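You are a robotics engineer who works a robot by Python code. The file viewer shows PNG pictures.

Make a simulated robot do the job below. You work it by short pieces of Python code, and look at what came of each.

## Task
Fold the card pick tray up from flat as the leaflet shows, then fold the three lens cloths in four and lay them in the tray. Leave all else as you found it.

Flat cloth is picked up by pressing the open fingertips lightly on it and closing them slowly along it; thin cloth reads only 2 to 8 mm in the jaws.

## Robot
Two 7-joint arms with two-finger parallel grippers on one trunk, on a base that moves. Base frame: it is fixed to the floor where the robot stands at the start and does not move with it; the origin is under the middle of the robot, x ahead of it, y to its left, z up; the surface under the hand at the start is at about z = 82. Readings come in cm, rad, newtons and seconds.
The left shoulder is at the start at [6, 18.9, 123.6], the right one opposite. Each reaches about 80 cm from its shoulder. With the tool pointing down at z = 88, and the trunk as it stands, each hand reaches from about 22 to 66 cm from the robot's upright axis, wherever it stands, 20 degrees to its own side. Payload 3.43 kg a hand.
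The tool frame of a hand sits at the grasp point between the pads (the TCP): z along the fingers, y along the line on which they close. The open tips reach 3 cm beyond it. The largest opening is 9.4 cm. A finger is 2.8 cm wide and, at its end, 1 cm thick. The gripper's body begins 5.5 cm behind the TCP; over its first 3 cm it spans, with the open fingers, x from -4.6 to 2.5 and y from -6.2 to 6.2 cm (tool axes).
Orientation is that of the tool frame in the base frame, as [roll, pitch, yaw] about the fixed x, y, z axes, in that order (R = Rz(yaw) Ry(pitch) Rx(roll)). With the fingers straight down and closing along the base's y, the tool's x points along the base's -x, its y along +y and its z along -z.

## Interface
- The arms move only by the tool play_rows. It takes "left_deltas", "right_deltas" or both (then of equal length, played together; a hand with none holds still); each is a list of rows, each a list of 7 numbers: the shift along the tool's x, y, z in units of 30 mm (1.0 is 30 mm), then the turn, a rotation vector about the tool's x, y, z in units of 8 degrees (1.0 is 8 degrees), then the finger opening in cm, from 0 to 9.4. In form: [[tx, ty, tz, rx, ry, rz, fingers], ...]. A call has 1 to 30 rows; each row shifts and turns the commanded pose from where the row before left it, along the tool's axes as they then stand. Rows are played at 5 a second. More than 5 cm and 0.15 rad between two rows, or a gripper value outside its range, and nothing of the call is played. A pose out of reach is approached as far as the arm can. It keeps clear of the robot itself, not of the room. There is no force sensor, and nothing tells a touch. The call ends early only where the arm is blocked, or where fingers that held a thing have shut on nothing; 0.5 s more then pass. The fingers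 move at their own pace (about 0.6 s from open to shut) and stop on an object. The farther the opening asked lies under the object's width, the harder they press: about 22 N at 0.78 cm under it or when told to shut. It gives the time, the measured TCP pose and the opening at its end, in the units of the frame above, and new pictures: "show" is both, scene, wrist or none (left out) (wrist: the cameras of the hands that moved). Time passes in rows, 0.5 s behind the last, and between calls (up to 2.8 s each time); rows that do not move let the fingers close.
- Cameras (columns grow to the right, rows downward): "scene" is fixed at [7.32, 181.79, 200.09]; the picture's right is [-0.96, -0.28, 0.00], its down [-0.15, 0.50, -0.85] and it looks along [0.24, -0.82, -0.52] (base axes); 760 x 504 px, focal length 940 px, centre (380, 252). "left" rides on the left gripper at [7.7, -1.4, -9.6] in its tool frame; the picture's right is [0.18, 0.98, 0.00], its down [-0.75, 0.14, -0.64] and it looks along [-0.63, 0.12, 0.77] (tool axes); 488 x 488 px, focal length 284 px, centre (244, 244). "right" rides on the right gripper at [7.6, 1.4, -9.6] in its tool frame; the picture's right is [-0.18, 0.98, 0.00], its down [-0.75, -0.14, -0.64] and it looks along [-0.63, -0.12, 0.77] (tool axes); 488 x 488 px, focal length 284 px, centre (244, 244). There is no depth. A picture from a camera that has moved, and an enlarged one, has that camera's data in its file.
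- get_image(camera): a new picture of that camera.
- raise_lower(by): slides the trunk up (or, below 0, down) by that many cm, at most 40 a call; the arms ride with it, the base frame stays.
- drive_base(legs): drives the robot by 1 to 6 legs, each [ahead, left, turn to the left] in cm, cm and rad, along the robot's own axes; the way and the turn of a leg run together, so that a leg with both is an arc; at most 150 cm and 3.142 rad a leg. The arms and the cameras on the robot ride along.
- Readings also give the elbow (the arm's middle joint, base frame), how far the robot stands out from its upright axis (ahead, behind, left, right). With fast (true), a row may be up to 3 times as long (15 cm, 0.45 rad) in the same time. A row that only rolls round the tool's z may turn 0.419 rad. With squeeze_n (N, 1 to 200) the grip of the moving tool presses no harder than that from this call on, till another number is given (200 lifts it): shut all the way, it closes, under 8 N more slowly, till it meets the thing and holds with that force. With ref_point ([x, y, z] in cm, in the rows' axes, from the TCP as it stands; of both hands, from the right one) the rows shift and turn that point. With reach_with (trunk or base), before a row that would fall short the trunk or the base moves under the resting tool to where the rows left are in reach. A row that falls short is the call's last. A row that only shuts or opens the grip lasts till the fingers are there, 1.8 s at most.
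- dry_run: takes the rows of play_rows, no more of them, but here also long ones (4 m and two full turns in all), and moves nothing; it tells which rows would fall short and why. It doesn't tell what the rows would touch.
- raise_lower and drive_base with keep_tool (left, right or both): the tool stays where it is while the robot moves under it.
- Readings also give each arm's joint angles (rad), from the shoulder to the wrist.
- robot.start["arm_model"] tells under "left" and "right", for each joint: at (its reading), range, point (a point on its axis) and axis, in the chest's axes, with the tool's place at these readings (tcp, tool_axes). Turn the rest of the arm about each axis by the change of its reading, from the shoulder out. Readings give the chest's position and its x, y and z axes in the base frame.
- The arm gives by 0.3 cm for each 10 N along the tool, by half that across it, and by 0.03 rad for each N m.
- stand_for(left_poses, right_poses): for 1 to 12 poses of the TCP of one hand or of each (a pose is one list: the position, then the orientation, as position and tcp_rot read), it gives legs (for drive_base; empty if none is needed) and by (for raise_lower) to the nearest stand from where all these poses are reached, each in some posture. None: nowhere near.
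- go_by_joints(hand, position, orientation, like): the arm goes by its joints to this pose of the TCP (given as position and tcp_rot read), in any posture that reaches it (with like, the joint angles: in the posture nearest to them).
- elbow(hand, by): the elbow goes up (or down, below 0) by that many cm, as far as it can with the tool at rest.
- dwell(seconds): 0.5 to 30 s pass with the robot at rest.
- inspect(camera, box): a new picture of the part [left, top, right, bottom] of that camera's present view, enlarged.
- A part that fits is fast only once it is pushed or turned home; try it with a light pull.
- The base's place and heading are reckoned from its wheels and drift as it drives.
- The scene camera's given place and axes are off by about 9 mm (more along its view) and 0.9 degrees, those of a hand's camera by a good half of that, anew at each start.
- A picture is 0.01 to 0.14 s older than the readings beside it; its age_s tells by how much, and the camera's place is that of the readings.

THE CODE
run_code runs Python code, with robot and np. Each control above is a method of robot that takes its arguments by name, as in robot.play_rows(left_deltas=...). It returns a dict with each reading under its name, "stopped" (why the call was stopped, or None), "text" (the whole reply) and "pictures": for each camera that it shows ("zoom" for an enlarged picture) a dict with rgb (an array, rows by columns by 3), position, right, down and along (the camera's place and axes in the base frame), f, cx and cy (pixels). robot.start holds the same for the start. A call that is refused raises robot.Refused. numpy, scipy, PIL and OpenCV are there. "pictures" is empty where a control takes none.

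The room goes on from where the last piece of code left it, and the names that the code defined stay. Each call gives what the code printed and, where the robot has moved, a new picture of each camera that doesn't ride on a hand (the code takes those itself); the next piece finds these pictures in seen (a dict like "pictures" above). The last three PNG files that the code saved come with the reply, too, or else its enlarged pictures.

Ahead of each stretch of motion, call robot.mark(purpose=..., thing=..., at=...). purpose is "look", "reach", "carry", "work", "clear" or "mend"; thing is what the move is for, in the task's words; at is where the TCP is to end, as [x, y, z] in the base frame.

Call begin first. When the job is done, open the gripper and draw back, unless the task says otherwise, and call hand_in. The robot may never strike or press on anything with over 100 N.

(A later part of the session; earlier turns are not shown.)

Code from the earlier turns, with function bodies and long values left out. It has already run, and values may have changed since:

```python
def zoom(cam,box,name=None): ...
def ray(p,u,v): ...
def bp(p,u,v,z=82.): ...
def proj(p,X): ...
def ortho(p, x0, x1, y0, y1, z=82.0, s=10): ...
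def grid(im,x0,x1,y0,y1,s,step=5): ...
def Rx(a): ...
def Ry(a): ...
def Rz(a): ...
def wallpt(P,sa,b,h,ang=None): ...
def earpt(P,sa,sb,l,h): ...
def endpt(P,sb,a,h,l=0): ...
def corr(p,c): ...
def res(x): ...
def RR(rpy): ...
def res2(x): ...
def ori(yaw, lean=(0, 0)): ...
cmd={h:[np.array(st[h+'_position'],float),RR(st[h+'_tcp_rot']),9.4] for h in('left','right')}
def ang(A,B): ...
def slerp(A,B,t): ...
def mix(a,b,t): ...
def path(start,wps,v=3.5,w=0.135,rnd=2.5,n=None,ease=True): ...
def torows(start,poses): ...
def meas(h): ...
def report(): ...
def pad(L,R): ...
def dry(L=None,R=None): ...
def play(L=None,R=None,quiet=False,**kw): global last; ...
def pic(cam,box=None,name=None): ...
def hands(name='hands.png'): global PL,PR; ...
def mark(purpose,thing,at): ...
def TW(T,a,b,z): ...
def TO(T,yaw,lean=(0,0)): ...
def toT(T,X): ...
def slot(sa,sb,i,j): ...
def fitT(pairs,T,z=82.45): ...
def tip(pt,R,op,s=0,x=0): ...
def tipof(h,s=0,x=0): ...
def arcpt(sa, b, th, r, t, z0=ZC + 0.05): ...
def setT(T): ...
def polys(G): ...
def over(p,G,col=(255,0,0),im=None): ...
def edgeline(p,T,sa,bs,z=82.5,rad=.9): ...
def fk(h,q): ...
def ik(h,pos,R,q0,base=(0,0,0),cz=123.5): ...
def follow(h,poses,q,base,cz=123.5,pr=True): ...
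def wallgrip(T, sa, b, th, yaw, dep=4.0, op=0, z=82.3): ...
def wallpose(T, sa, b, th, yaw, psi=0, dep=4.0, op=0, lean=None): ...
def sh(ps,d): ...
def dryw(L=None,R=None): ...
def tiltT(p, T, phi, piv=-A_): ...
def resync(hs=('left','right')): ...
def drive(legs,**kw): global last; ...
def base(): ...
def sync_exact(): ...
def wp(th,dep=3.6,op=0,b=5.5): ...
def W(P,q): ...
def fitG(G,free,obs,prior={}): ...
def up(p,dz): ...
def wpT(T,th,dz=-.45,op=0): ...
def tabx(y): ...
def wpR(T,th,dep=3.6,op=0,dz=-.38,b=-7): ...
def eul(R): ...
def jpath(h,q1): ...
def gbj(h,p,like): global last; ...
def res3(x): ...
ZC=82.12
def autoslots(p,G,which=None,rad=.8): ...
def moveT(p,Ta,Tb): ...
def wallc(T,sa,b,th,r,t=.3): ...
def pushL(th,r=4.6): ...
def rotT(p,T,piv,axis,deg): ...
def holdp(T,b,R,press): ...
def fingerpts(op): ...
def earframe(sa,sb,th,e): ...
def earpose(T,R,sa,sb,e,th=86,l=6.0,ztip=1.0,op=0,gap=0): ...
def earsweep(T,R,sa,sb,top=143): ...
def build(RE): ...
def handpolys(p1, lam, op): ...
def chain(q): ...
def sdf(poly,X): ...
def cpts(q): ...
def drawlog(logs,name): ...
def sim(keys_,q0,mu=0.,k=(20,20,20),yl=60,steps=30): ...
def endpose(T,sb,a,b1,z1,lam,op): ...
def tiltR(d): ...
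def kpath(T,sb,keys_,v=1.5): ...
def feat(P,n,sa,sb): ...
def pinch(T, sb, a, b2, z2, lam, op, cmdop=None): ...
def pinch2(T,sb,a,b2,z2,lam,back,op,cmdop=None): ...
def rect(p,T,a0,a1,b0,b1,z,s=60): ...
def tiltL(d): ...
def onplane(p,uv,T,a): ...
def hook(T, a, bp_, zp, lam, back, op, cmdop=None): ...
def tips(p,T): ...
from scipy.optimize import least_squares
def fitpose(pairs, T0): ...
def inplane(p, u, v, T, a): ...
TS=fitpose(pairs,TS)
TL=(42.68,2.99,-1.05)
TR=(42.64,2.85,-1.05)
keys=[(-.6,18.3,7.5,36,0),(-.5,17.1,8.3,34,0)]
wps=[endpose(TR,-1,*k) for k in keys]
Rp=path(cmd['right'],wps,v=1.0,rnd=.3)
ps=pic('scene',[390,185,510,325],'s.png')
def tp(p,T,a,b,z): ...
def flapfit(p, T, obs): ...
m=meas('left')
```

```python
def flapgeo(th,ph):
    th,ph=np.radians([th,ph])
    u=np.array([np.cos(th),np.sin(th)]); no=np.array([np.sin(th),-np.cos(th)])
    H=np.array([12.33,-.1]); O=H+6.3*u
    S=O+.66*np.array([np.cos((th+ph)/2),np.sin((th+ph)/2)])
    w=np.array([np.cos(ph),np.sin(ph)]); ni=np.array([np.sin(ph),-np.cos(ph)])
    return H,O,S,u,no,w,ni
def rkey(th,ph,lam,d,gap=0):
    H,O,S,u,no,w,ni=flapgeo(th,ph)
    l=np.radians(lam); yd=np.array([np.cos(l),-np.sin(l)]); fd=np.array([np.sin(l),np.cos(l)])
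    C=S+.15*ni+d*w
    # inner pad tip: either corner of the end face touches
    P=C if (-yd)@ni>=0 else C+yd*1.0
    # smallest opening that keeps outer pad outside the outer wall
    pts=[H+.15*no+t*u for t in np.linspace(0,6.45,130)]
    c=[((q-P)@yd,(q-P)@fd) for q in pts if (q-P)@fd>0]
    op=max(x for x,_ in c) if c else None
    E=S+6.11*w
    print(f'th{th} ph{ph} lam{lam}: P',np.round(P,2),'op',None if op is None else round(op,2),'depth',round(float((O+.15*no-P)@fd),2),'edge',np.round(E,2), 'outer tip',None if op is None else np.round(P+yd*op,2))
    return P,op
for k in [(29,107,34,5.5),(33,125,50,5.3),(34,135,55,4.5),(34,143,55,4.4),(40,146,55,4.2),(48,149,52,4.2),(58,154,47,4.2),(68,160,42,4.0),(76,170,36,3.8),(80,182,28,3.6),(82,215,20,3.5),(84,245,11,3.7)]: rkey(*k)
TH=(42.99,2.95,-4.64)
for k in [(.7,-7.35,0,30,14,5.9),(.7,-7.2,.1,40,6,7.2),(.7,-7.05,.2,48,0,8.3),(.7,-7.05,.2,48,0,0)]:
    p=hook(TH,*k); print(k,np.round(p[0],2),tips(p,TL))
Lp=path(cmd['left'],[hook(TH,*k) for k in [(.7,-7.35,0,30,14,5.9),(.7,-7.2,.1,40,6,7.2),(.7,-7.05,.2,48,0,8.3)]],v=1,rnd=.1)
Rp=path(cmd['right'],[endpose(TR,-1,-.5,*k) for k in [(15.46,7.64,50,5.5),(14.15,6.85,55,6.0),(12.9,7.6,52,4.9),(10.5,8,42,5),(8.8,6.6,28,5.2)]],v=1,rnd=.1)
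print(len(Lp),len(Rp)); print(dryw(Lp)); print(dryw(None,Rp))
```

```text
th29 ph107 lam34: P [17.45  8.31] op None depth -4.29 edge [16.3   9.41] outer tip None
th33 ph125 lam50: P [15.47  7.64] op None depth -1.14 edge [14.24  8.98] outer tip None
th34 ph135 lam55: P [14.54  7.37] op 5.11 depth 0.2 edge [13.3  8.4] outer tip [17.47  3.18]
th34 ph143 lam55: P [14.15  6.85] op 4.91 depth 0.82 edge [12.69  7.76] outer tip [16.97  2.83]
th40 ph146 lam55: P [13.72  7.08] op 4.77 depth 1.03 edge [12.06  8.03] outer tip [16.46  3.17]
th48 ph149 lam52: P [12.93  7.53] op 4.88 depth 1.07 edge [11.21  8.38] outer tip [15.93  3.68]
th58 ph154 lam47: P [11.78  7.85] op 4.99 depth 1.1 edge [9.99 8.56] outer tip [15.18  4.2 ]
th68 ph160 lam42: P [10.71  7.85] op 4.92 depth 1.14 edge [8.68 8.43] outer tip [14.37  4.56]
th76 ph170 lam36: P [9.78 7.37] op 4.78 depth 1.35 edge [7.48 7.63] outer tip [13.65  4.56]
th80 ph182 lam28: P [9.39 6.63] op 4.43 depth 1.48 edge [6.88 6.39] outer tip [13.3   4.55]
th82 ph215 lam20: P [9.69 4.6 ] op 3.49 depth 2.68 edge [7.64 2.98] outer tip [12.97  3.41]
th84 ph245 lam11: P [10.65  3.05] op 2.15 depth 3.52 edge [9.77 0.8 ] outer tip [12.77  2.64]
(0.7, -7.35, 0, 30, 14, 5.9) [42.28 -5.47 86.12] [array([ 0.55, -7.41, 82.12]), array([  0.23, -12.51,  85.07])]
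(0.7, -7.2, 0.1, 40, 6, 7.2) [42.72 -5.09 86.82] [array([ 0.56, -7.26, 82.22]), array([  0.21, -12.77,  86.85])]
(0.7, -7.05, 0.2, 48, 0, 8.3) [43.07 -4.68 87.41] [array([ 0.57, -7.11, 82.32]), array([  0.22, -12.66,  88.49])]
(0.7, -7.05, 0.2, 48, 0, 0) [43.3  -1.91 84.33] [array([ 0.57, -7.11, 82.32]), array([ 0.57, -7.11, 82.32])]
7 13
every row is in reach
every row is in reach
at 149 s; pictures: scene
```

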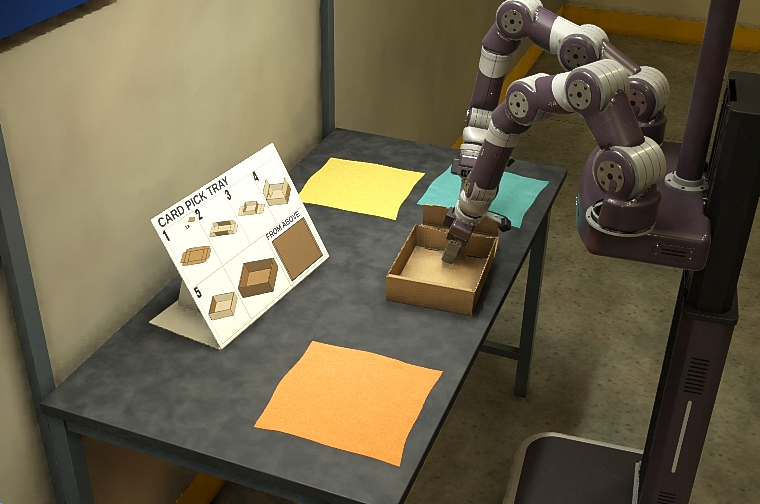

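```python
def kint(keys,ns):
    out=[]
    for k0,k1,n in zip(keys[:-1],keys[1:],ns):
        for i in range(1,n+1): out.append(np.array(k0,float)+(np.array(k1,float)-np.array(k0,float))*i/n)
    return out
Lk=kint([(.7,-7.5,-.2,14,18,5.25),(.7,-7.35,0,30,14,5.9),(.7,-7.35,0,30,14,5.9)],[4,7])
Rk=kint([(-.5,17.1,8.3,34,0),(-.5,15.6,7.45,50,5.6),(-.5,14.3,6.65,55,6.4)],[7,4])
Lp=[hook(TH,*k) for k in Lk]; Rp=[endpose(TR,-1,*k) for k in Rk]
print(dryw(Lp,Rp))
mark('work','right end flap of the tray',Rp[-1][0])
play(Lp,Rp)
ps=pic('scene',[390,185,510,325],'s.png')
hands('h.png')
```

```text
every row is in reach
left at [42.23 -5.53 86.54] meas-cmd [-0.05 -0.06  0.42] rot err deg [ 0.46 -0.09  0.13] open 5.79 q [-0.42  0.82  0.83  1.32 -0.99 -0.46  1.43]
right at [ 41.76 -15.83  87.93] meas-cmd [-0.04 -0.1   0.06] rot err deg [ 0.21  0.11 -0.02] open 6.42 q [ 0.37  1.39 -0.    1.65 -1.99 -1.    1.69]
t 151.4 chest [-0.02, 0.1, 123.84]
at 151 s; pictures: scene, s.png, h.png
```

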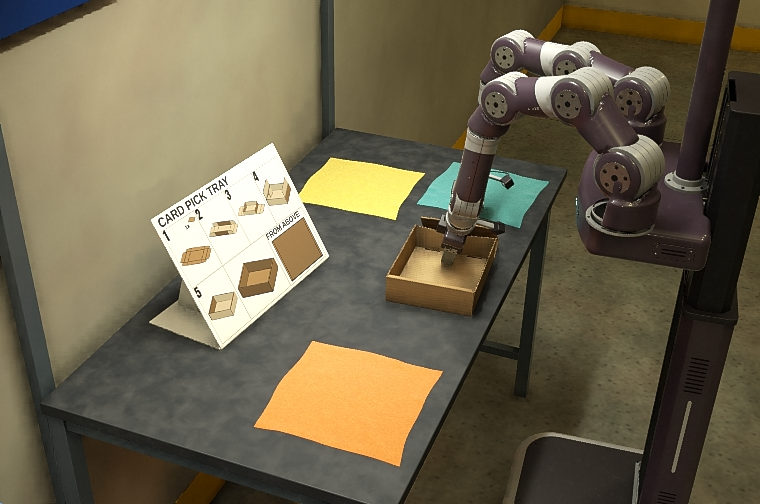

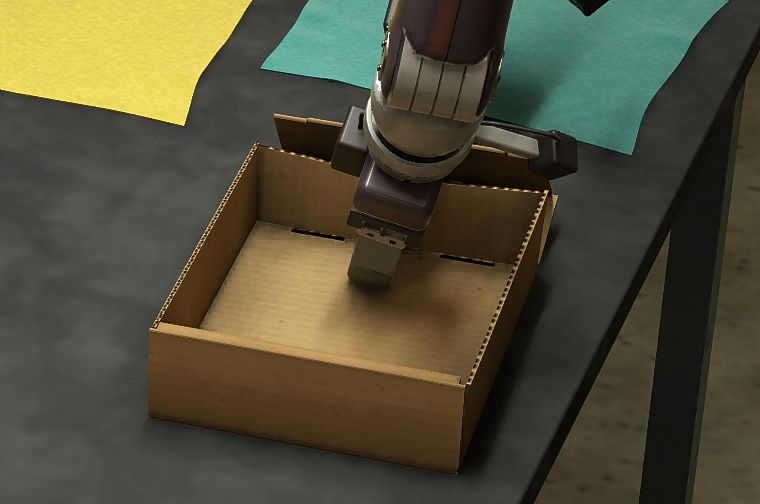

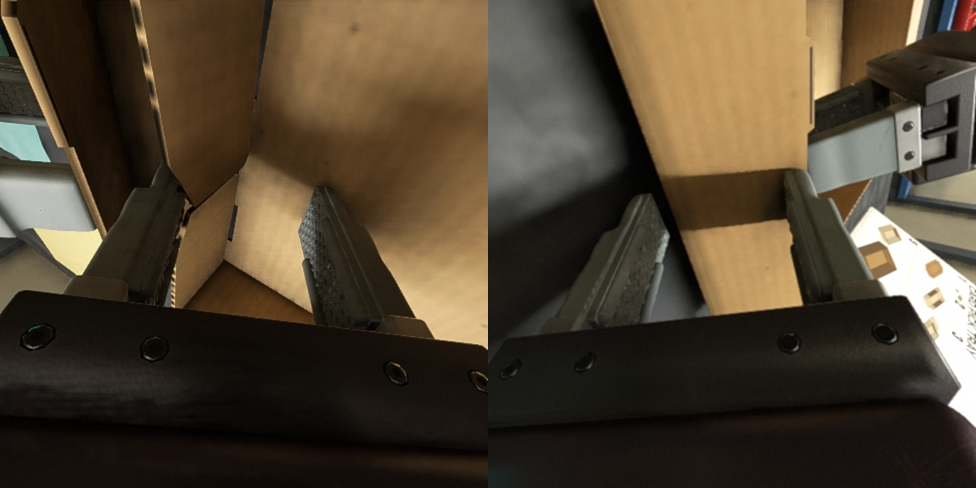

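```python
x=flapfit(ps,TS,[('o',-9.76,(557,195)),('i',9.07,(274,114))])
H,O,S,u,no,w,ni=flapgeo(*x); print(O,S,S+6.11*w)
m=meas('right'); print(tips([m[0],m[1],6.42],TR))
from PIL import Image,ImageDraw
def drawflap(p,T,th,ph,name,sc=1):
    im=Image.fromarray(np.array(p['rgb']).astype(np.uint8)); d=ImageDraw.Draw(im)
    H,O,S,u,no,w,ni=flapgeo(th,ph)
    for Q,col in ((O+.15*no,'red'),(S+.15*ni,'green'),(S+6.11*w+.15*ni,'blue')):
        pts=[tuple(tp(p,T,a,-Q[0],Q[1])) for a in np.linspace(-6,9,16)]
        d.line(pts,fill=col,width=1)
    im.resize((im.width*2,im.height*2)).save(name)
drawflap(PR,TR,*x,'o.png')
```

```text
[ 21.3 134.8] [ 1.1 -0.5  1.5  0.4]
[18.2   2.19] [18.34  2.83] [14.03  7.17]
[array([ -0.53, -14.4 ,  88.85]), array([ -0.55, -18.06,  83.58])]
at 151 s; pictures: o.png
```

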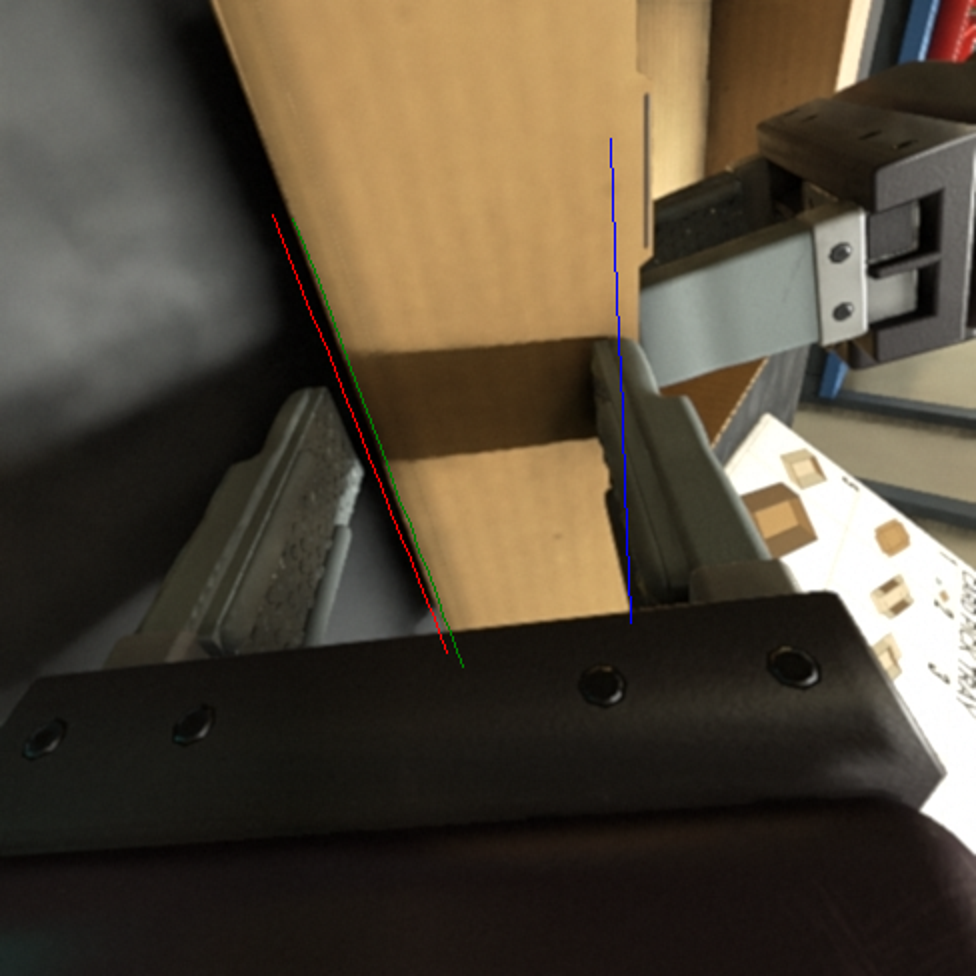

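```python
Lk=kint([(.7,-7.35,0,30,14,5.9),(.7,-7.35,0,30,14,5.9),(.7,-7.3,0,33,12,6.05)],[4,3])
Rk=kint([(-.5,14.3,6.65,55,6.4),(-.5,14.05,6.55,55,4.9),(-.5,13.7,6.85,55,4.7)],[5,2])
Lp=[hook(TH,*k) for k in Lk]; Rp=[endpose(TR,-1,*k) for k in Rk]
print(dryw(Lp,Rp))
mark('work','right end flap of the tray',Rp[-1][0])
play(Lp,Rp)
ps=pic('scene',[390,185,510,325],'s.png')
hands('h.png')
```

```text
every row is in reach
left at [42.37 -5.29 86.69] meas-cmd [-0.03 -0.02  0.46] rot err deg [ 0.14  0.19 -0.13] open 6.0 q [-0.37  0.86  0.77  1.35 -1.12 -0.52  1.52]
right at [ 41.82 -14.84  88.78] meas-cmd [ 0.   -0.2   0.01] rot err deg [ 0.1  -0.   -0.13] open 4.77 q [ 0.34  1.35  0.01  1.68 -1.96 -0.99  1.68]
t 153.2 chest [-0.01, 0.1, 123.85]
at 153 s; pictures: scene, s.png, h.png
```

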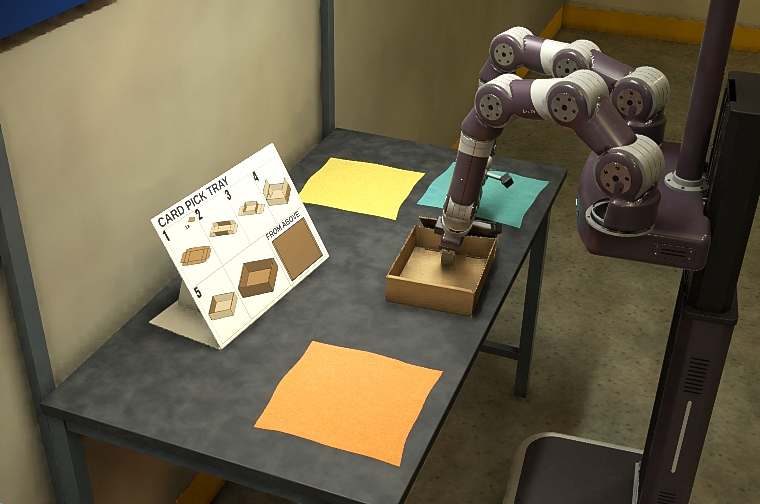

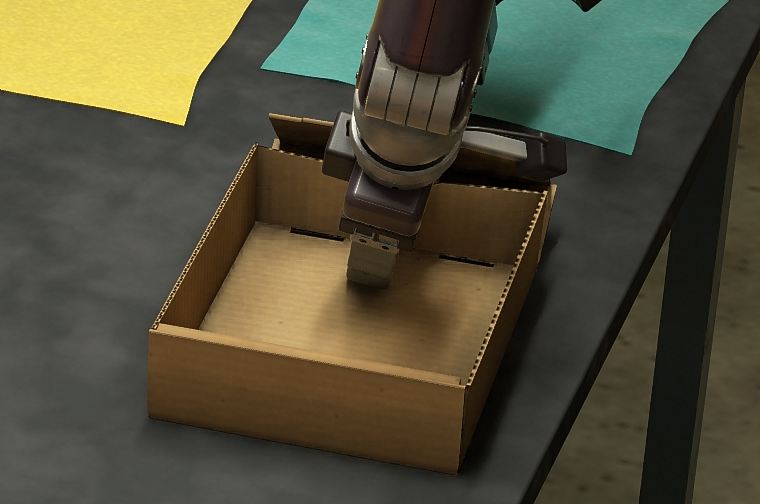

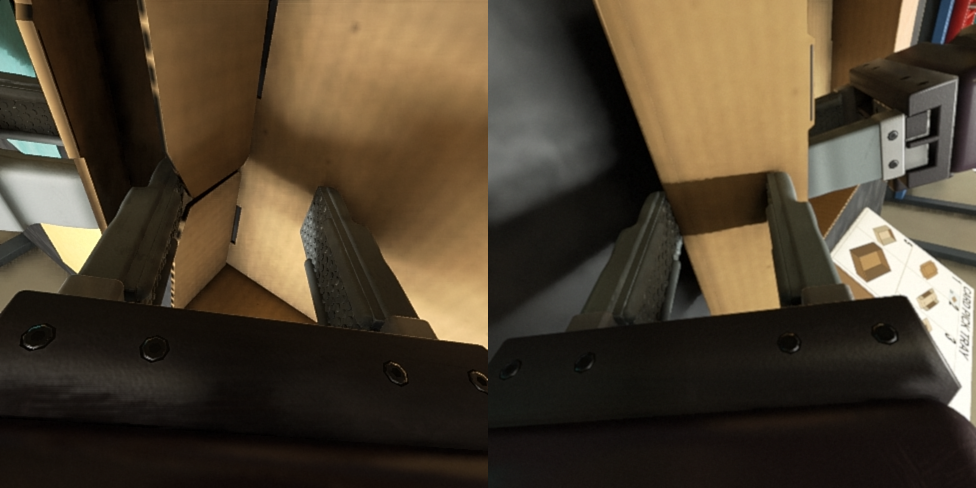

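```python
pairs=[(ps,(6.95,-11.68,0),(290,231)),(ps,(3.3,-11.68,0),(343,239)),(ps,(-3.3,-11.68,0),(440,257)),(ps,(-6.95,-11.68,0),(494,266)),
 (ps,(9.77,12.43,-.25),(148,417)),(ps,(-9.77,12.43,-.25),(457,474)),(ps,(9.87,-12.08,6.0),(254,145)),(ps,(-9.87,-12.08,6.0),(546,192))]
TS=fitpose(pairs,TS)
x=flapfit(ps,TS,[('o',-9.76,(556,185)),('o',9.76,(275,139)),('i',9.07,(269,114))])
H,O,S,u,no,w,ni=flapgeo(*x); print(O,S,S+6.11*w)
TR=(TS[0]+.04,TS[1]+.36,TS[2]); TL=(TS[0]+.08,TS[1]+.5,TS[2])
m=meas('right'); print(tips([m[0],m[1],4.77],TR))
m=meas('left'); print(tips([m[0],m[1],6.0],TL))
drawflap(PR,TR,*x,'o.png')
```

```text
[42.59  2.8  -0.87] [ 1.  -0.4  0.6  0.6 -0.2 -0.9 -0.4 -0.7 -0.5  0.9  0.3  1.8 -0.1 -1.5 -0.6 -0.4]
[ 34.4 140.6] [ 0.4 -0.   0.1 -0.3  0.6  0.1]
[17.53  3.45] [17.56  4.11] [12.84  7.99]
[array([ -0.52, -14.19,  89.02]), array([ -0.53, -16.92,  85.11])]
[array([ 0.5 , -7.71, 82.59]), array([  0.17, -12.74,  85.85])]
at 153 s; pictures: o.png
```

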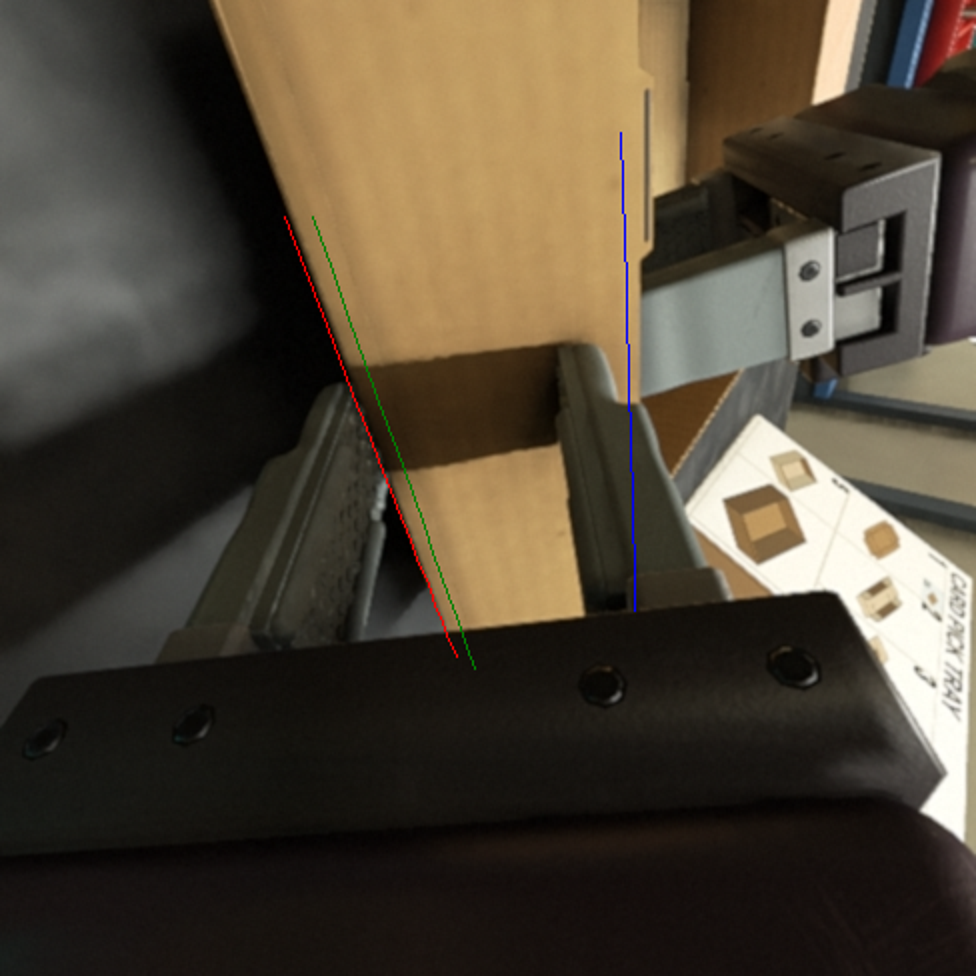

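```python
def delay(Ps,op0):
    ops=[op0]+[p[2] for p in Ps]
    out=[[p[0],p[1],ops[i]] for i,p in enumerate(Ps)]
    return out+[[Ps[-1][0],Ps[-1][1],Ps[-1][2]]]
Lk=kint([(.7,-7.3,0,33,12,6.05),(.7,-7.3,0,33,12,6.05),(.7,-7.15,.05,43,5,6.45),(.7,-7.1,.08,46,2,4.8),(.7,-7.08,.08,48,0,0.0)],[2,3,2,6])
Rk=kint([(-.5,14.0,6.85,55,4.7),(-.5,13.25,7.05,54,4.7),(-.5,13.15,7.1,54,4.7),(-.5,11.75,7.6,47,4.85)],[3,4,6])
Lp=delay([hook(TH,*k) for k in Lk],6.05); Rp=delay([endpose(TR,-1,*k) for k in Rk],4.7)
print(len(Lp),len(Rp),dryw(Lp,Rp))
mark('work','right end flap of the tray',Rp[-1][0])
play(Lp,Rp)
ps=pic('scene',[390,185,510,325],'s.png')
hands('h.png')
```

```text
14 14 every row is in reach
left at [43.34 -2.   84.62] meas-cmd [ 0.04 -0.06  0.41] rot err deg [-0.64 -0.18  0.14] open 0.0 q [-0.14  1.19  0.52  1.22 -1.68 -0.85  1.84]
right at [ 41.82 -12.56  90.01] meas-cmd [-0.08 -0.13  0.02] rot err deg [-0.1   0.   -0.13] open 4.72 q [ 0.24  1.23  0.03  1.8  -1.87 -0.84  1.68]
t 156.7 chest [0.03, 0.13, 123.81]
at 157 s; pictures: scene, s.png, h.png
```

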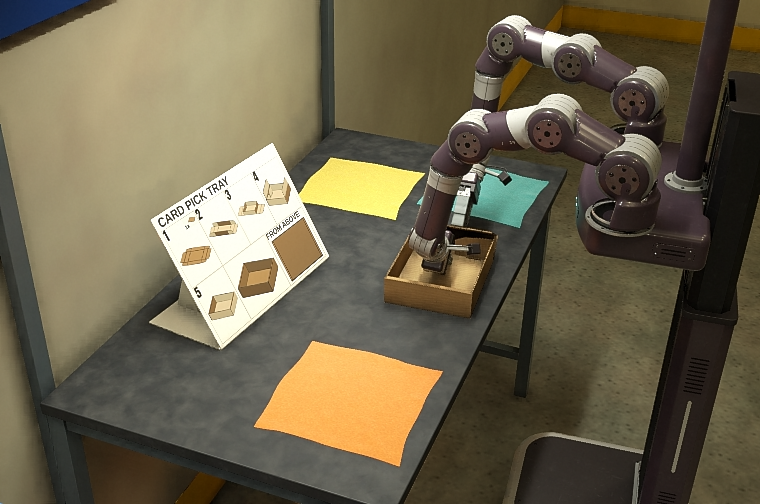

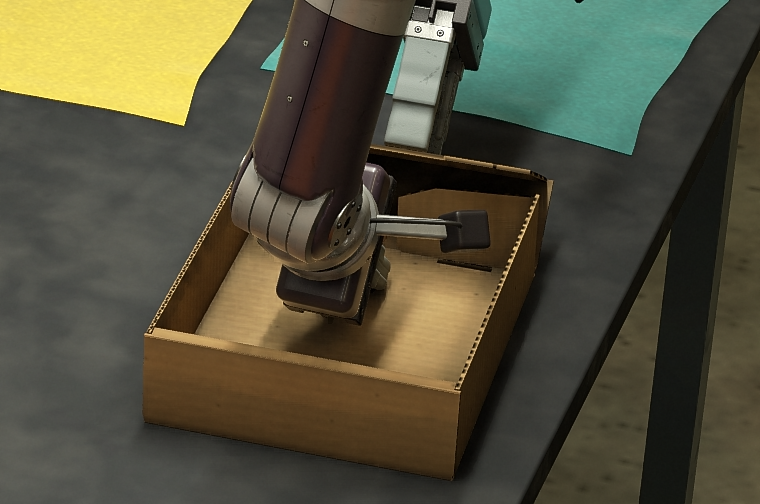

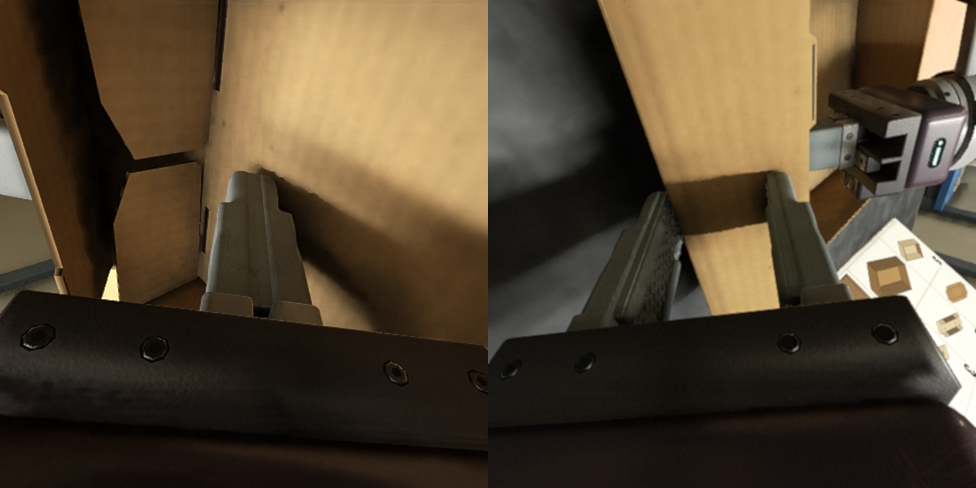

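```python
pairs=[(ps,(-3.3,-11.68,0),(437,261)),(ps,(-6.95,-11.68,0),(490,270)),
 (ps,(9.77,12.43,-.25),(143,421)),(ps,(-9.77,12.43,-.25),(453,479))]
TS=fitpose(pairs,TS)
x=flapfit(ps,TS,[('o',-9.76,(553,180)),('i',-9.07,(541,177))])
H,O,S,u,no,w,ni=flapgeo(*x); print(O,S,S+6.11*w)
TR=(TS[0]+.04,TS[1]+.36,TS[2]); TL=(TS[0]+.08,TS[1]+.5,TS[2])
m=meas('right'); print(tips([m[0],m[1],4.72],TR))
m=meas('left'); print(tips([m[0],m[1],0],TL))
drawflap(PR,TR,*x,'o.png')
pz=pic('scene',[440,205,510,275],'z.png')
```

```text
[42.72  3.31 -1.05] [-0.2 -1.3  0.7 -1.  -0.2  0.6 -0.2  1.2]
[ 41.4 151.6] [  0.2   4.2 -10.   -1.7]
[17.06  4.06] [16.98  4.72] [11.61  7.63]
[array([ -0.65, -12.44,  89.68]), array([ -0.65, -15.66,  86.24])]
[array([ 0.51, -8.04, 82.64]), array([ 0.51, -8.04, 82.64])]
at 157 s; pictures: o.png, z.png
```

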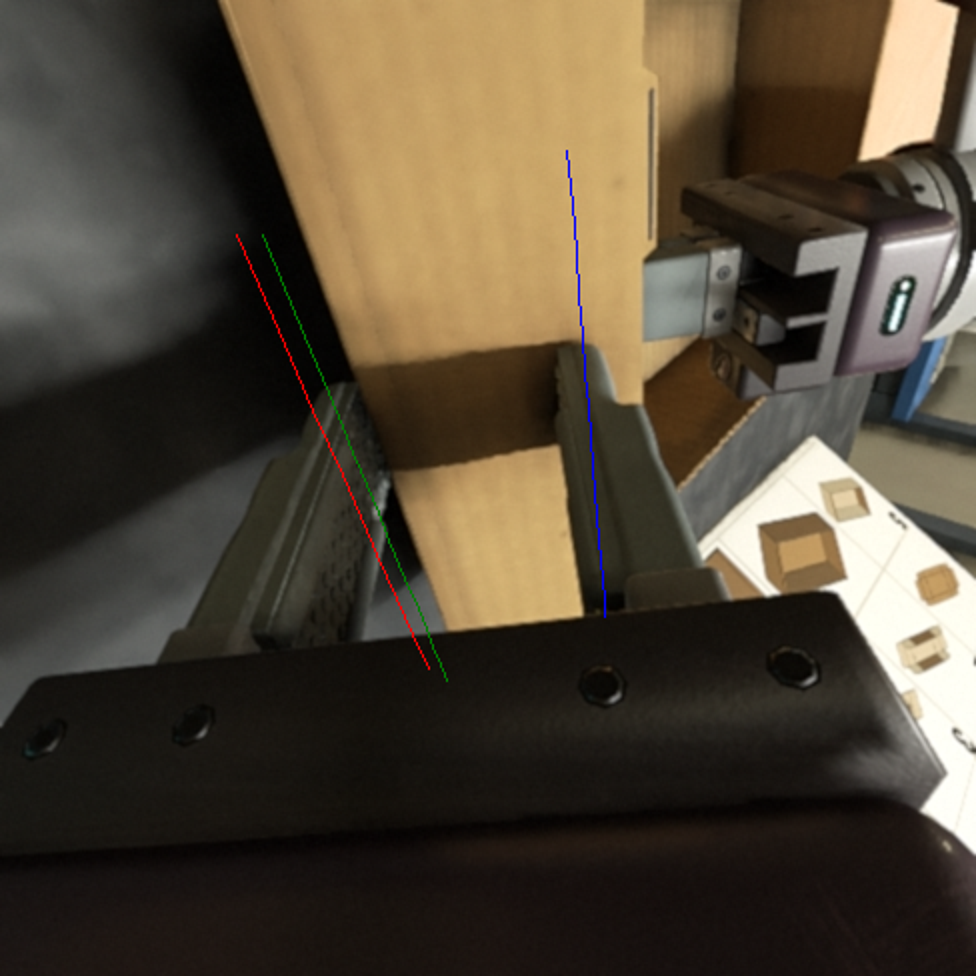

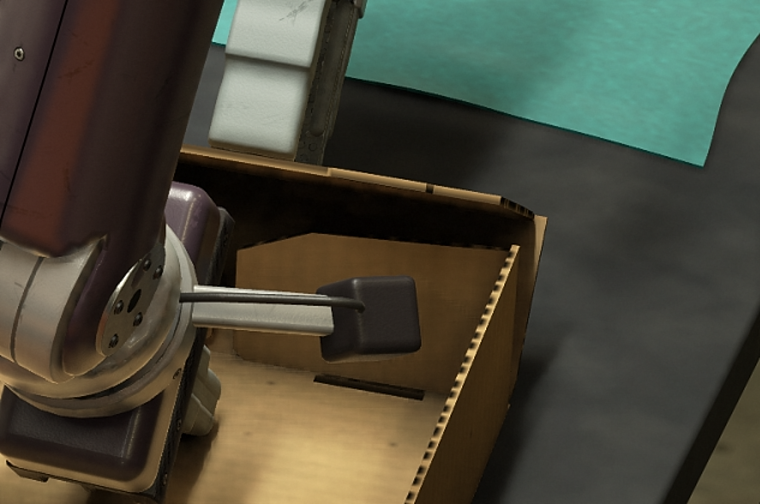

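```python
Rk=kint([(-.65,12.3,7.55,47,4.85),(-.5,10.7,7.75,42,4.85),(-.3,9.7,7.3,36,4.8),(-.1,9.1,6.6,28,4.7)],[3,2,3])
Rp=delay([endpose(TR,-1,*k) for k in Rk],4.85)[:-1]
Rp[-1][2]=4.7
print(len(Rp),dryw(None,Rp))
mark('work','right end flap of the tray',Rp[-1][0])
play(None,Rp)
ps=pic('scene',[390,185,510,325],'s.png')
hands('h.png')
```

```text
8 every row is in reach
left at [43.35 -1.98 84.63] meas-cmd [ 0.05 -0.04  0.42] rot err deg [-0.65 -0.29  0.14] open 0.0 q [-0.14  1.19  0.52  1.22 -1.68 -0.85  1.84]
right at [42.36 -9.07 90.36] meas-cmd [-0.07 -0.16  0.09] rot err deg [0.34 0.17 0.16] open 4.7 q [-0.    1.09  0.02  1.91 -1.77 -0.5   1.81]
t 158.7 chest [-0.03, 0.17, 123.84]
at 159 s; pictures: scene, s.png, h.png
```

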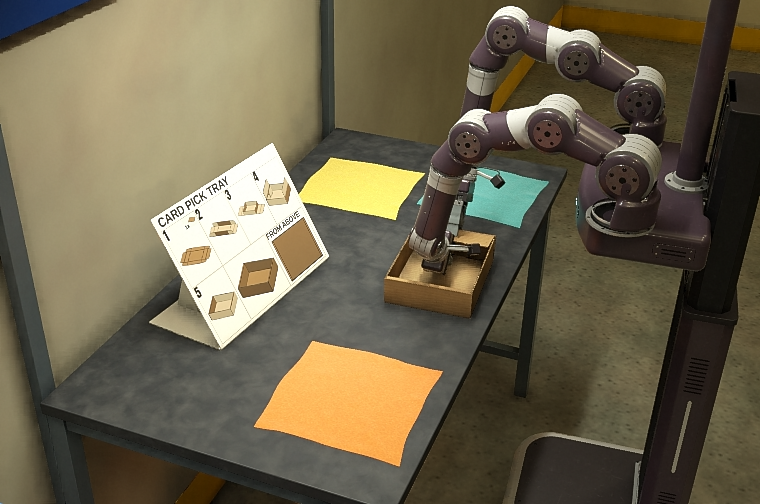

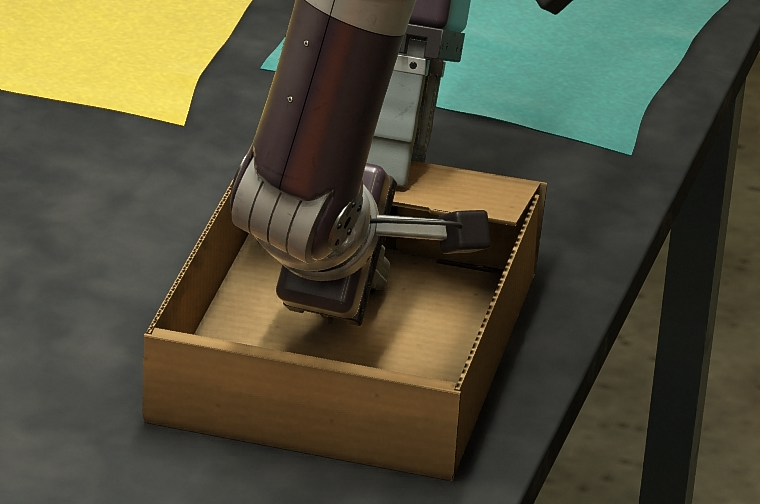

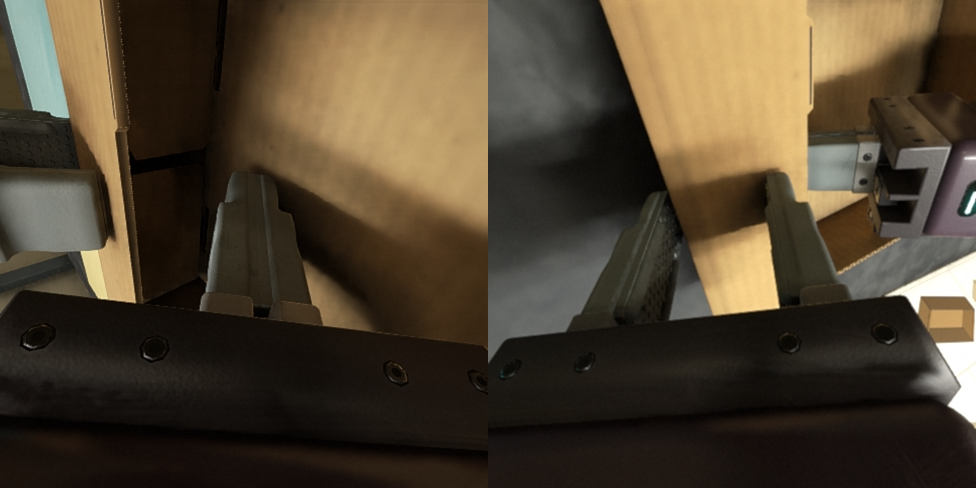

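```python
def o2(b1,z1,lam,op): l=np.radians(lam); return (b1+op*np.cos(l),z1-op*np.sin(l))
def p2k(a,b1,z1,lam,back,op):
    b2,z2=o2(b1,z1,lam,op); return pinch2(TR,-1,a,b2,z2,lam,back,op)
print(np.round(p2k(-.1,9.1,6.6,28,0,4.7)[0],2),np.round(cmd['right'][0],2))
Rk=kint([(-.1,9.1,6.6,28,0,4.7),(0,9.15,5.9,25,3,4.5),(0,9.2,5.6,24,4,4.4),(.2,9.45,4.7,20,7,4.0),(.4,10.1,3.1,11,12,3.0)],[2,3,2,4])
Rp=delay([p2k(*k) for k in Rk],4.7)
c=cmd['left']; ax=c[1][:,2]
q1=[c[0]-ax*1.5+np.array([0,0,.5]),c[1],0]; q2=[c[0]-ax*9+np.array([0,0,2.5]),c[1],0]
Lp=[c,c]+path(c,[q1,q2],n=len(Rp)-2,rnd=1)
print(len(Lp),len(Rp),dryw(Lp,Rp)); print([tips(p,TL)[0] for p in Lp])
# rest of the way, dry only
rest=[pinch2(TR,-1,.5,13.2,1.0,-1,14,2.7),pinch2(TR,-1,.6,13.42,1.1,-6,18,2.85)]
print(dryw(None,Rp+path(Rp[-1],rest,v=1,rnd=.1)))
```

```text
[42.43 -8.91 90.27] [42.43 -8.91 90.27]
12 12 every row is in reach
[array([ 0.46, -7.96, 82.2 ]), array([ 0.46, -7.96, 82.2 ]), array([ 0.48, -7.61, 82.68]), array([ 0.52, -6.89, 83.65]), array([ 0.57, -6.15, 84.59]), array([ 0.62, -5.4 , 85.54]), array([ 0.67, -4.65, 86.48]), array([ 0.71, -3.9 , 87.42]), array([ 0.76, -3.16, 88.37]), array([ 0.81, -2.41, 89.31]), array([ 0.85, -1.66, 90.25]), array([ 0.88, -1.29, 90.72])]
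every row is in reach
at 159 s; pictures: scene
```

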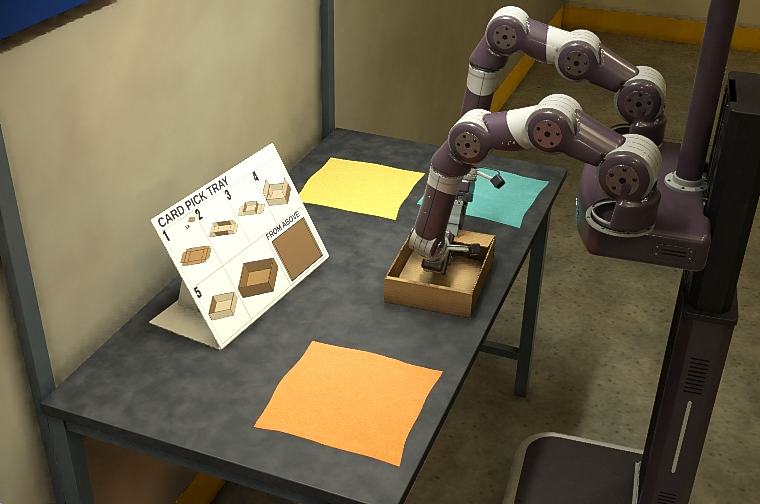

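```python
Lp=[c]+path(c,[q1,q2],n=len(Rp)-3,rnd=1); Lp+= [Lp[-1]]*2
mark('work','inner wall of the right end of the tray',Rp[-1][0])
play(Lp,Rp)
ps=pic('scene',[390,185,510,325],'s.png')
hands('h.png')
```

```text
left at [43.78  4.71 92.84] meas-cmd [-0.06 -0.02  0.11] rot err deg [ 0.   -0.11  0.02] open 0.0 q [ 0.02  0.92  0.55  1.42 -1.88 -0.89  1.89]
right at [42.34 -8.55 87.81] meas-cmd [ 0.02 -0.09 -0.  ] rot err deg [0.14 0.14 0.1 ] open 3.02 q [-0.2   0.91  0.4   1.81 -0.56 -0.27  0.79]
t 162.5 chest [0.09, 0.3, 124.18]
at 163 s; pictures: scene, s.png, h.png
```

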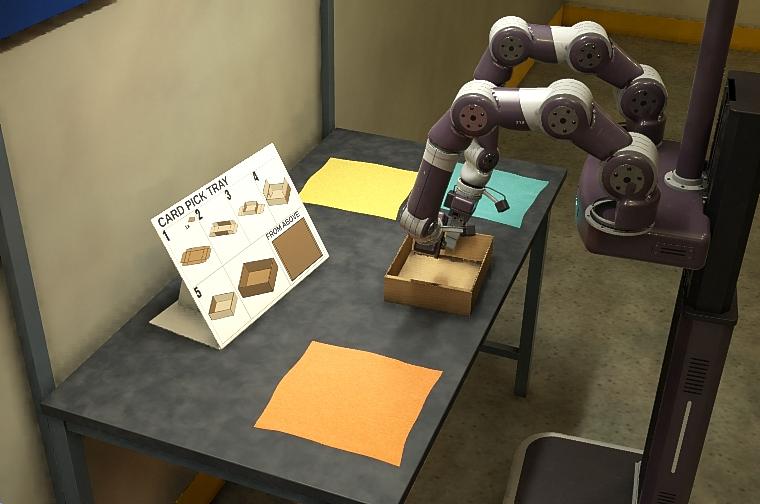

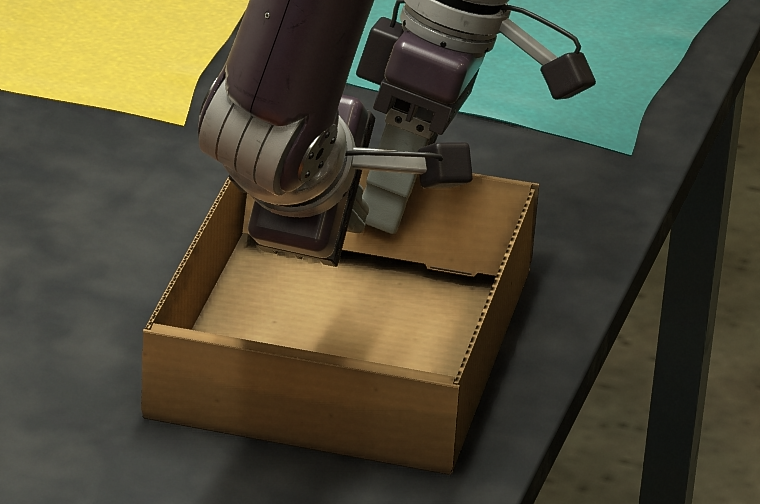

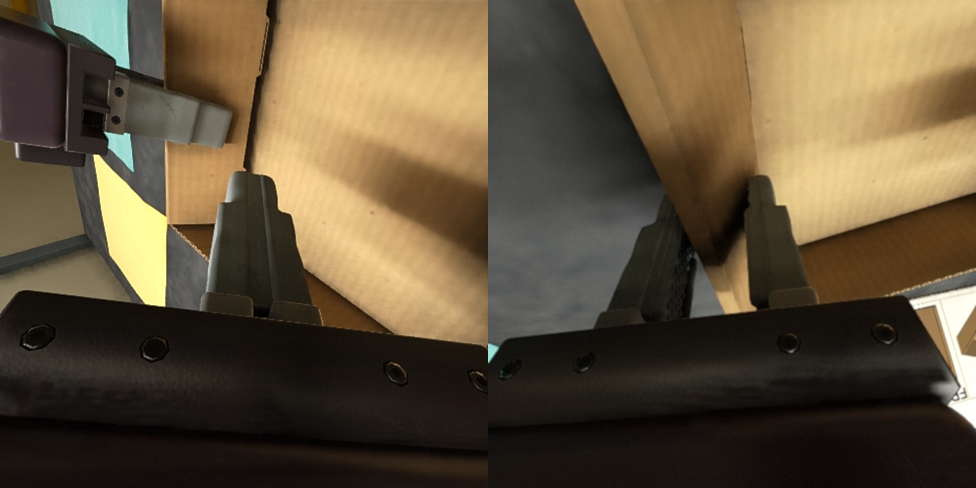

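```python
pairs=[(ps,(9.77,12.43,-.25),(142,417)),(ps,(-9.77,12.43,-.25),(452,473)),(ps,(-9.87,-12.08,6.0),(530,196))]
TS2=fitpose(pairs,TS)
pairs=[(ps,(9.77,12.43,-.25),(142,417)),(ps,(-9.77,12.43,-.25),(452,473)),(ps,(-9.77,-12.43,-.25),(530,270))]
TS3=fitpose(pairs,TS)
print(TS)
pz=pic('left',[120,0,330,210],'z.png')
```

```text
[43.2   2.99  0.2 ] [-1.9  3.1 -0.8  1.8  2.9 -6.3]
[43.01  2.78 -0.59] [-0.1  0.2 -0.2  1.2  0.4 -1.7]
(42.7238789619777, 3.3078266222494657, -1.0511889663232994)
at 163 s; pictures: z.png
```

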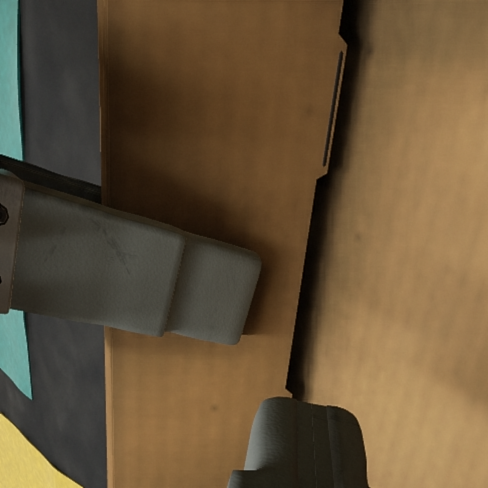

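```python
TR=(43.04,3.16,-.6)
print(tips(cmd['right'],TR))
Rk=kint([(.1,12.6,2.5,11,12,3.0),(.4,12.95,1.0,-1,14,2.7),(.6,13.3,1.1,-6,18,2.8)],[6,3])
Rp=[pinch2(TR,-1,*k) for k in Rk]
print(dryw(None,Rp)); print([tips(p,TR) for p in Rp[::2]])
mark('work','inner wall of the right end of the tray',Rp[-1][0])
play(None,Rp)
ps=pic('scene',[390,185,510,325],'s.png')
hands('h.png')
```

```text
[array([ 0.04, -9.6 , 85.22]), array([  0.02, -12.54,  84.65])]
every row is in reach
[[array([ 0.15, -9.74, 84.83]), array([  0.15, -12.66,  84.37])], [array([ 0.25, -9.94, 84.12]), array([  0.25, -12.77,  83.87])], [array([  0.35, -10.14,  83.42]), array([  0.35, -12.89,  83.37])], [array([  0.47, -10.34,  83.03]), array([  0.47, -13.07,  83.15])], [array([  0.6 , -10.52,  82.93]), array([  0.6 , -13.3 ,  83.22])]]
left at [43.78  4.72 92.83] meas-cmd [-0.06 -0.01  0.1 ] rot err deg [-0.11 -0.11  0.02] open 0.0 q [ 0.02  0.92  0.55  1.42 -1.88 -0.89  1.89]
right at [42.65 -8.47 86.03] meas-cmd [ 0.06 -0.02  0.12] rot err deg [0.46 0.32 0.1 ] open 2.93 q [-0.38  0.98  0.39  1.77  0.67 -0.33 -0.3 ]
t 165.0 chest [0.07, 0.32, 124.17]
at 165 s; pictures: scene, s.png, h.png
```

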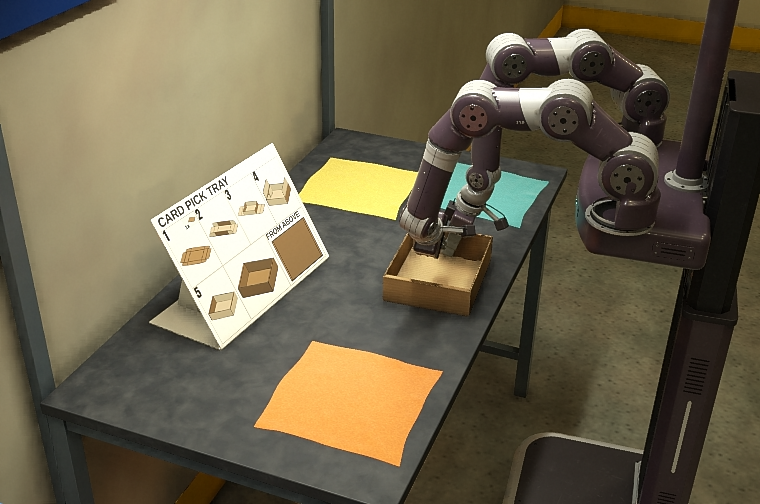

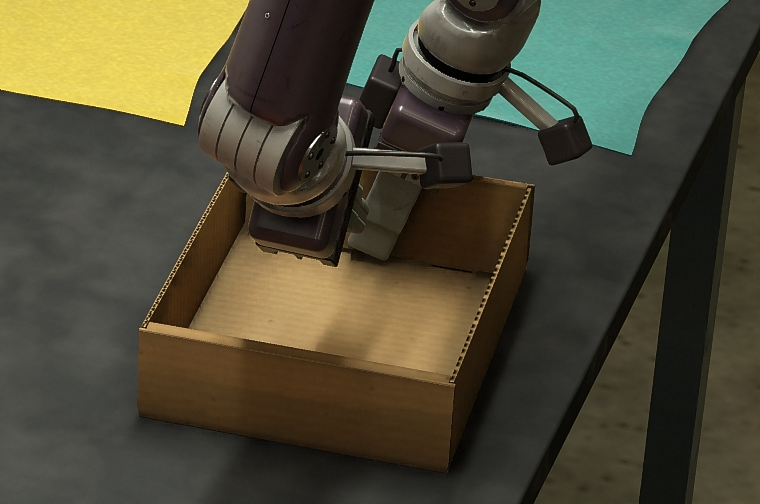

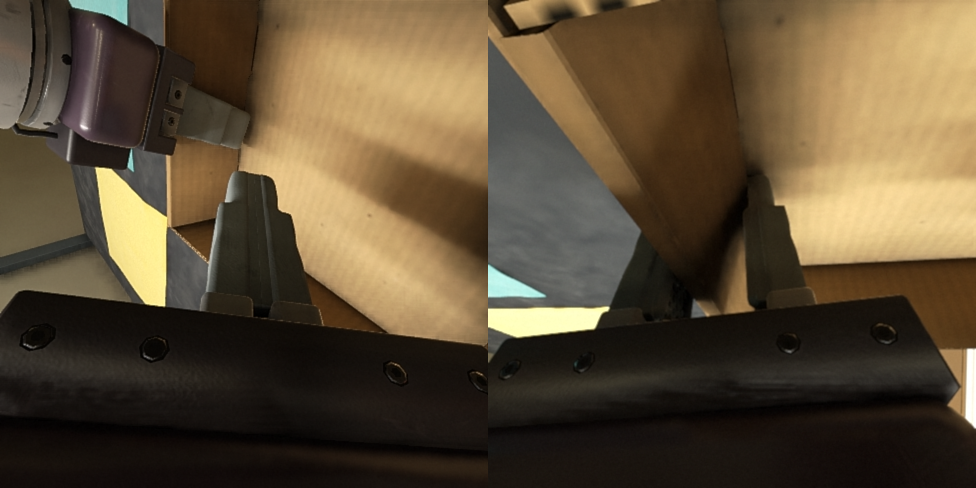

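```python
pz0=pic('left',[150,0,330,180],'z0.png')
Rp=[pinch2(TR,-1,.6,13.28,1.15,-6,18,2.5,0),pinch2(TR,-1,.6,13.25,1.25,-6,18,2.2,0),pinch2(TR,-1,.6,13.22,1.3,-6,18,2.0,0),pinch2(TR,-1,.6,13.22,1.3,-6,18,2.0,0)]
mark('work','inner wall of the right end of the tray',Rp[-1][0])
play(None,Rp)
ps=pic('scene',[410,215,500,295],'s.png')
pz=pic('left',[150,0,330,180],'z.png')
```

```text
left at [43.78  4.72 92.84] meas-cmd [-0.06 -0.01  0.11] rot err deg [-0.11 -0.11  0.02] open 0.0 q [ 0.02  0.92  0.55  1.42 -1.88 -0.89  1.89]
right at [42.61 -8.82 86.17] meas-cmd [ 0.02 -0.06  0.02] rot err deg [1.06 0.16 0.06] open 1.47 q [-0.37  0.97  0.41  1.77  0.62 -0.33 -0.26]
t 166.3 chest [0.08, 0.31, 124.18]
at 166 s; pictures: scene, z0.png, s.png, z.png
```

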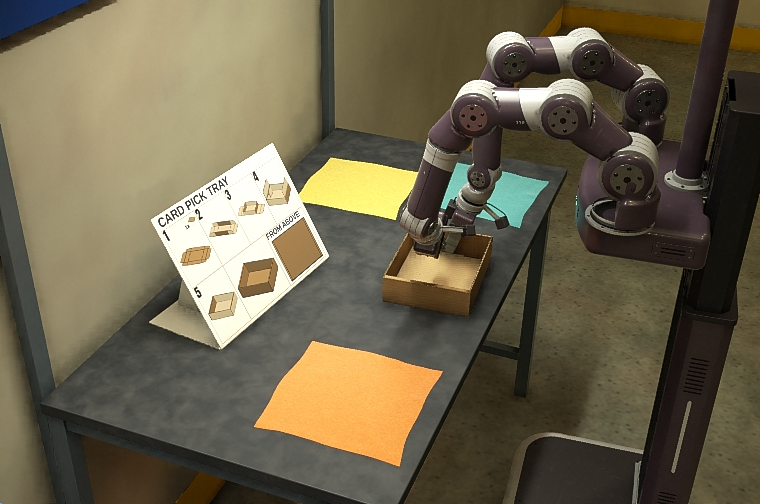

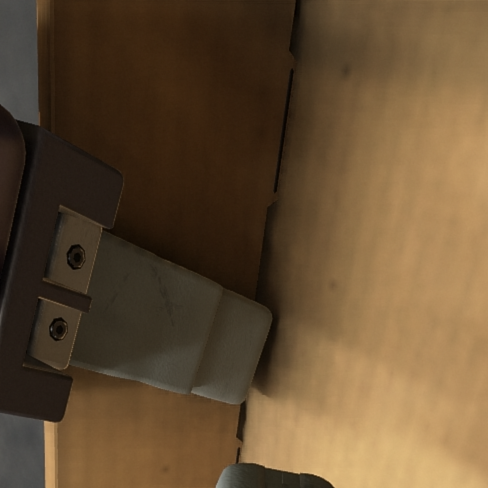

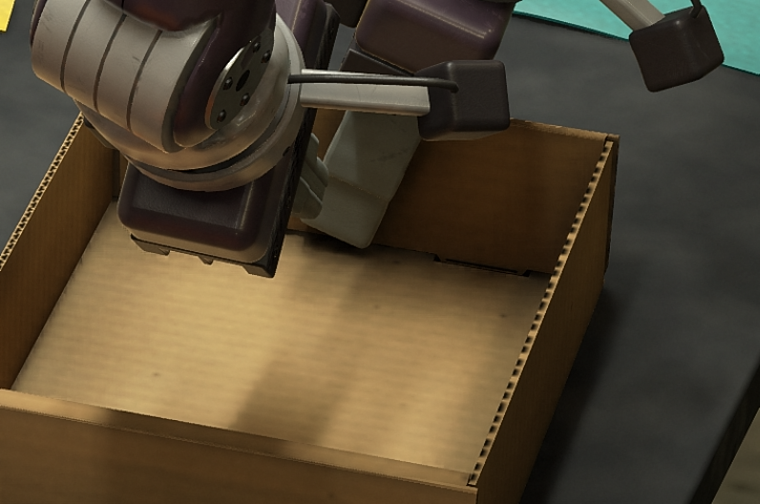

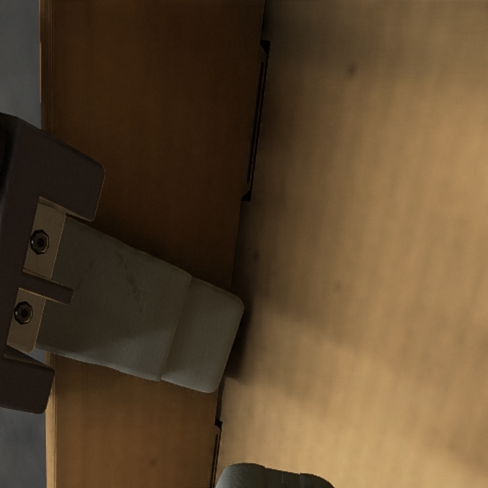

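```python
pz=pic('left',[215,5,285,85],'z.png')
pz2=pic('left',[200,130,260,190],'z2.png')
ps=pic('scene',[452,248,484,268],'s.png')
for n in ['z.png','z2.png','s.png']:
    a=np.array(Image.open(n).convert('RGB')).astype(float); a=255*(a/255)**.55; Image.fromarray(a.astype(np.uint8)).save(n)
```

```text
at 166 s; pictures: z.png, z2.png, s.png
```

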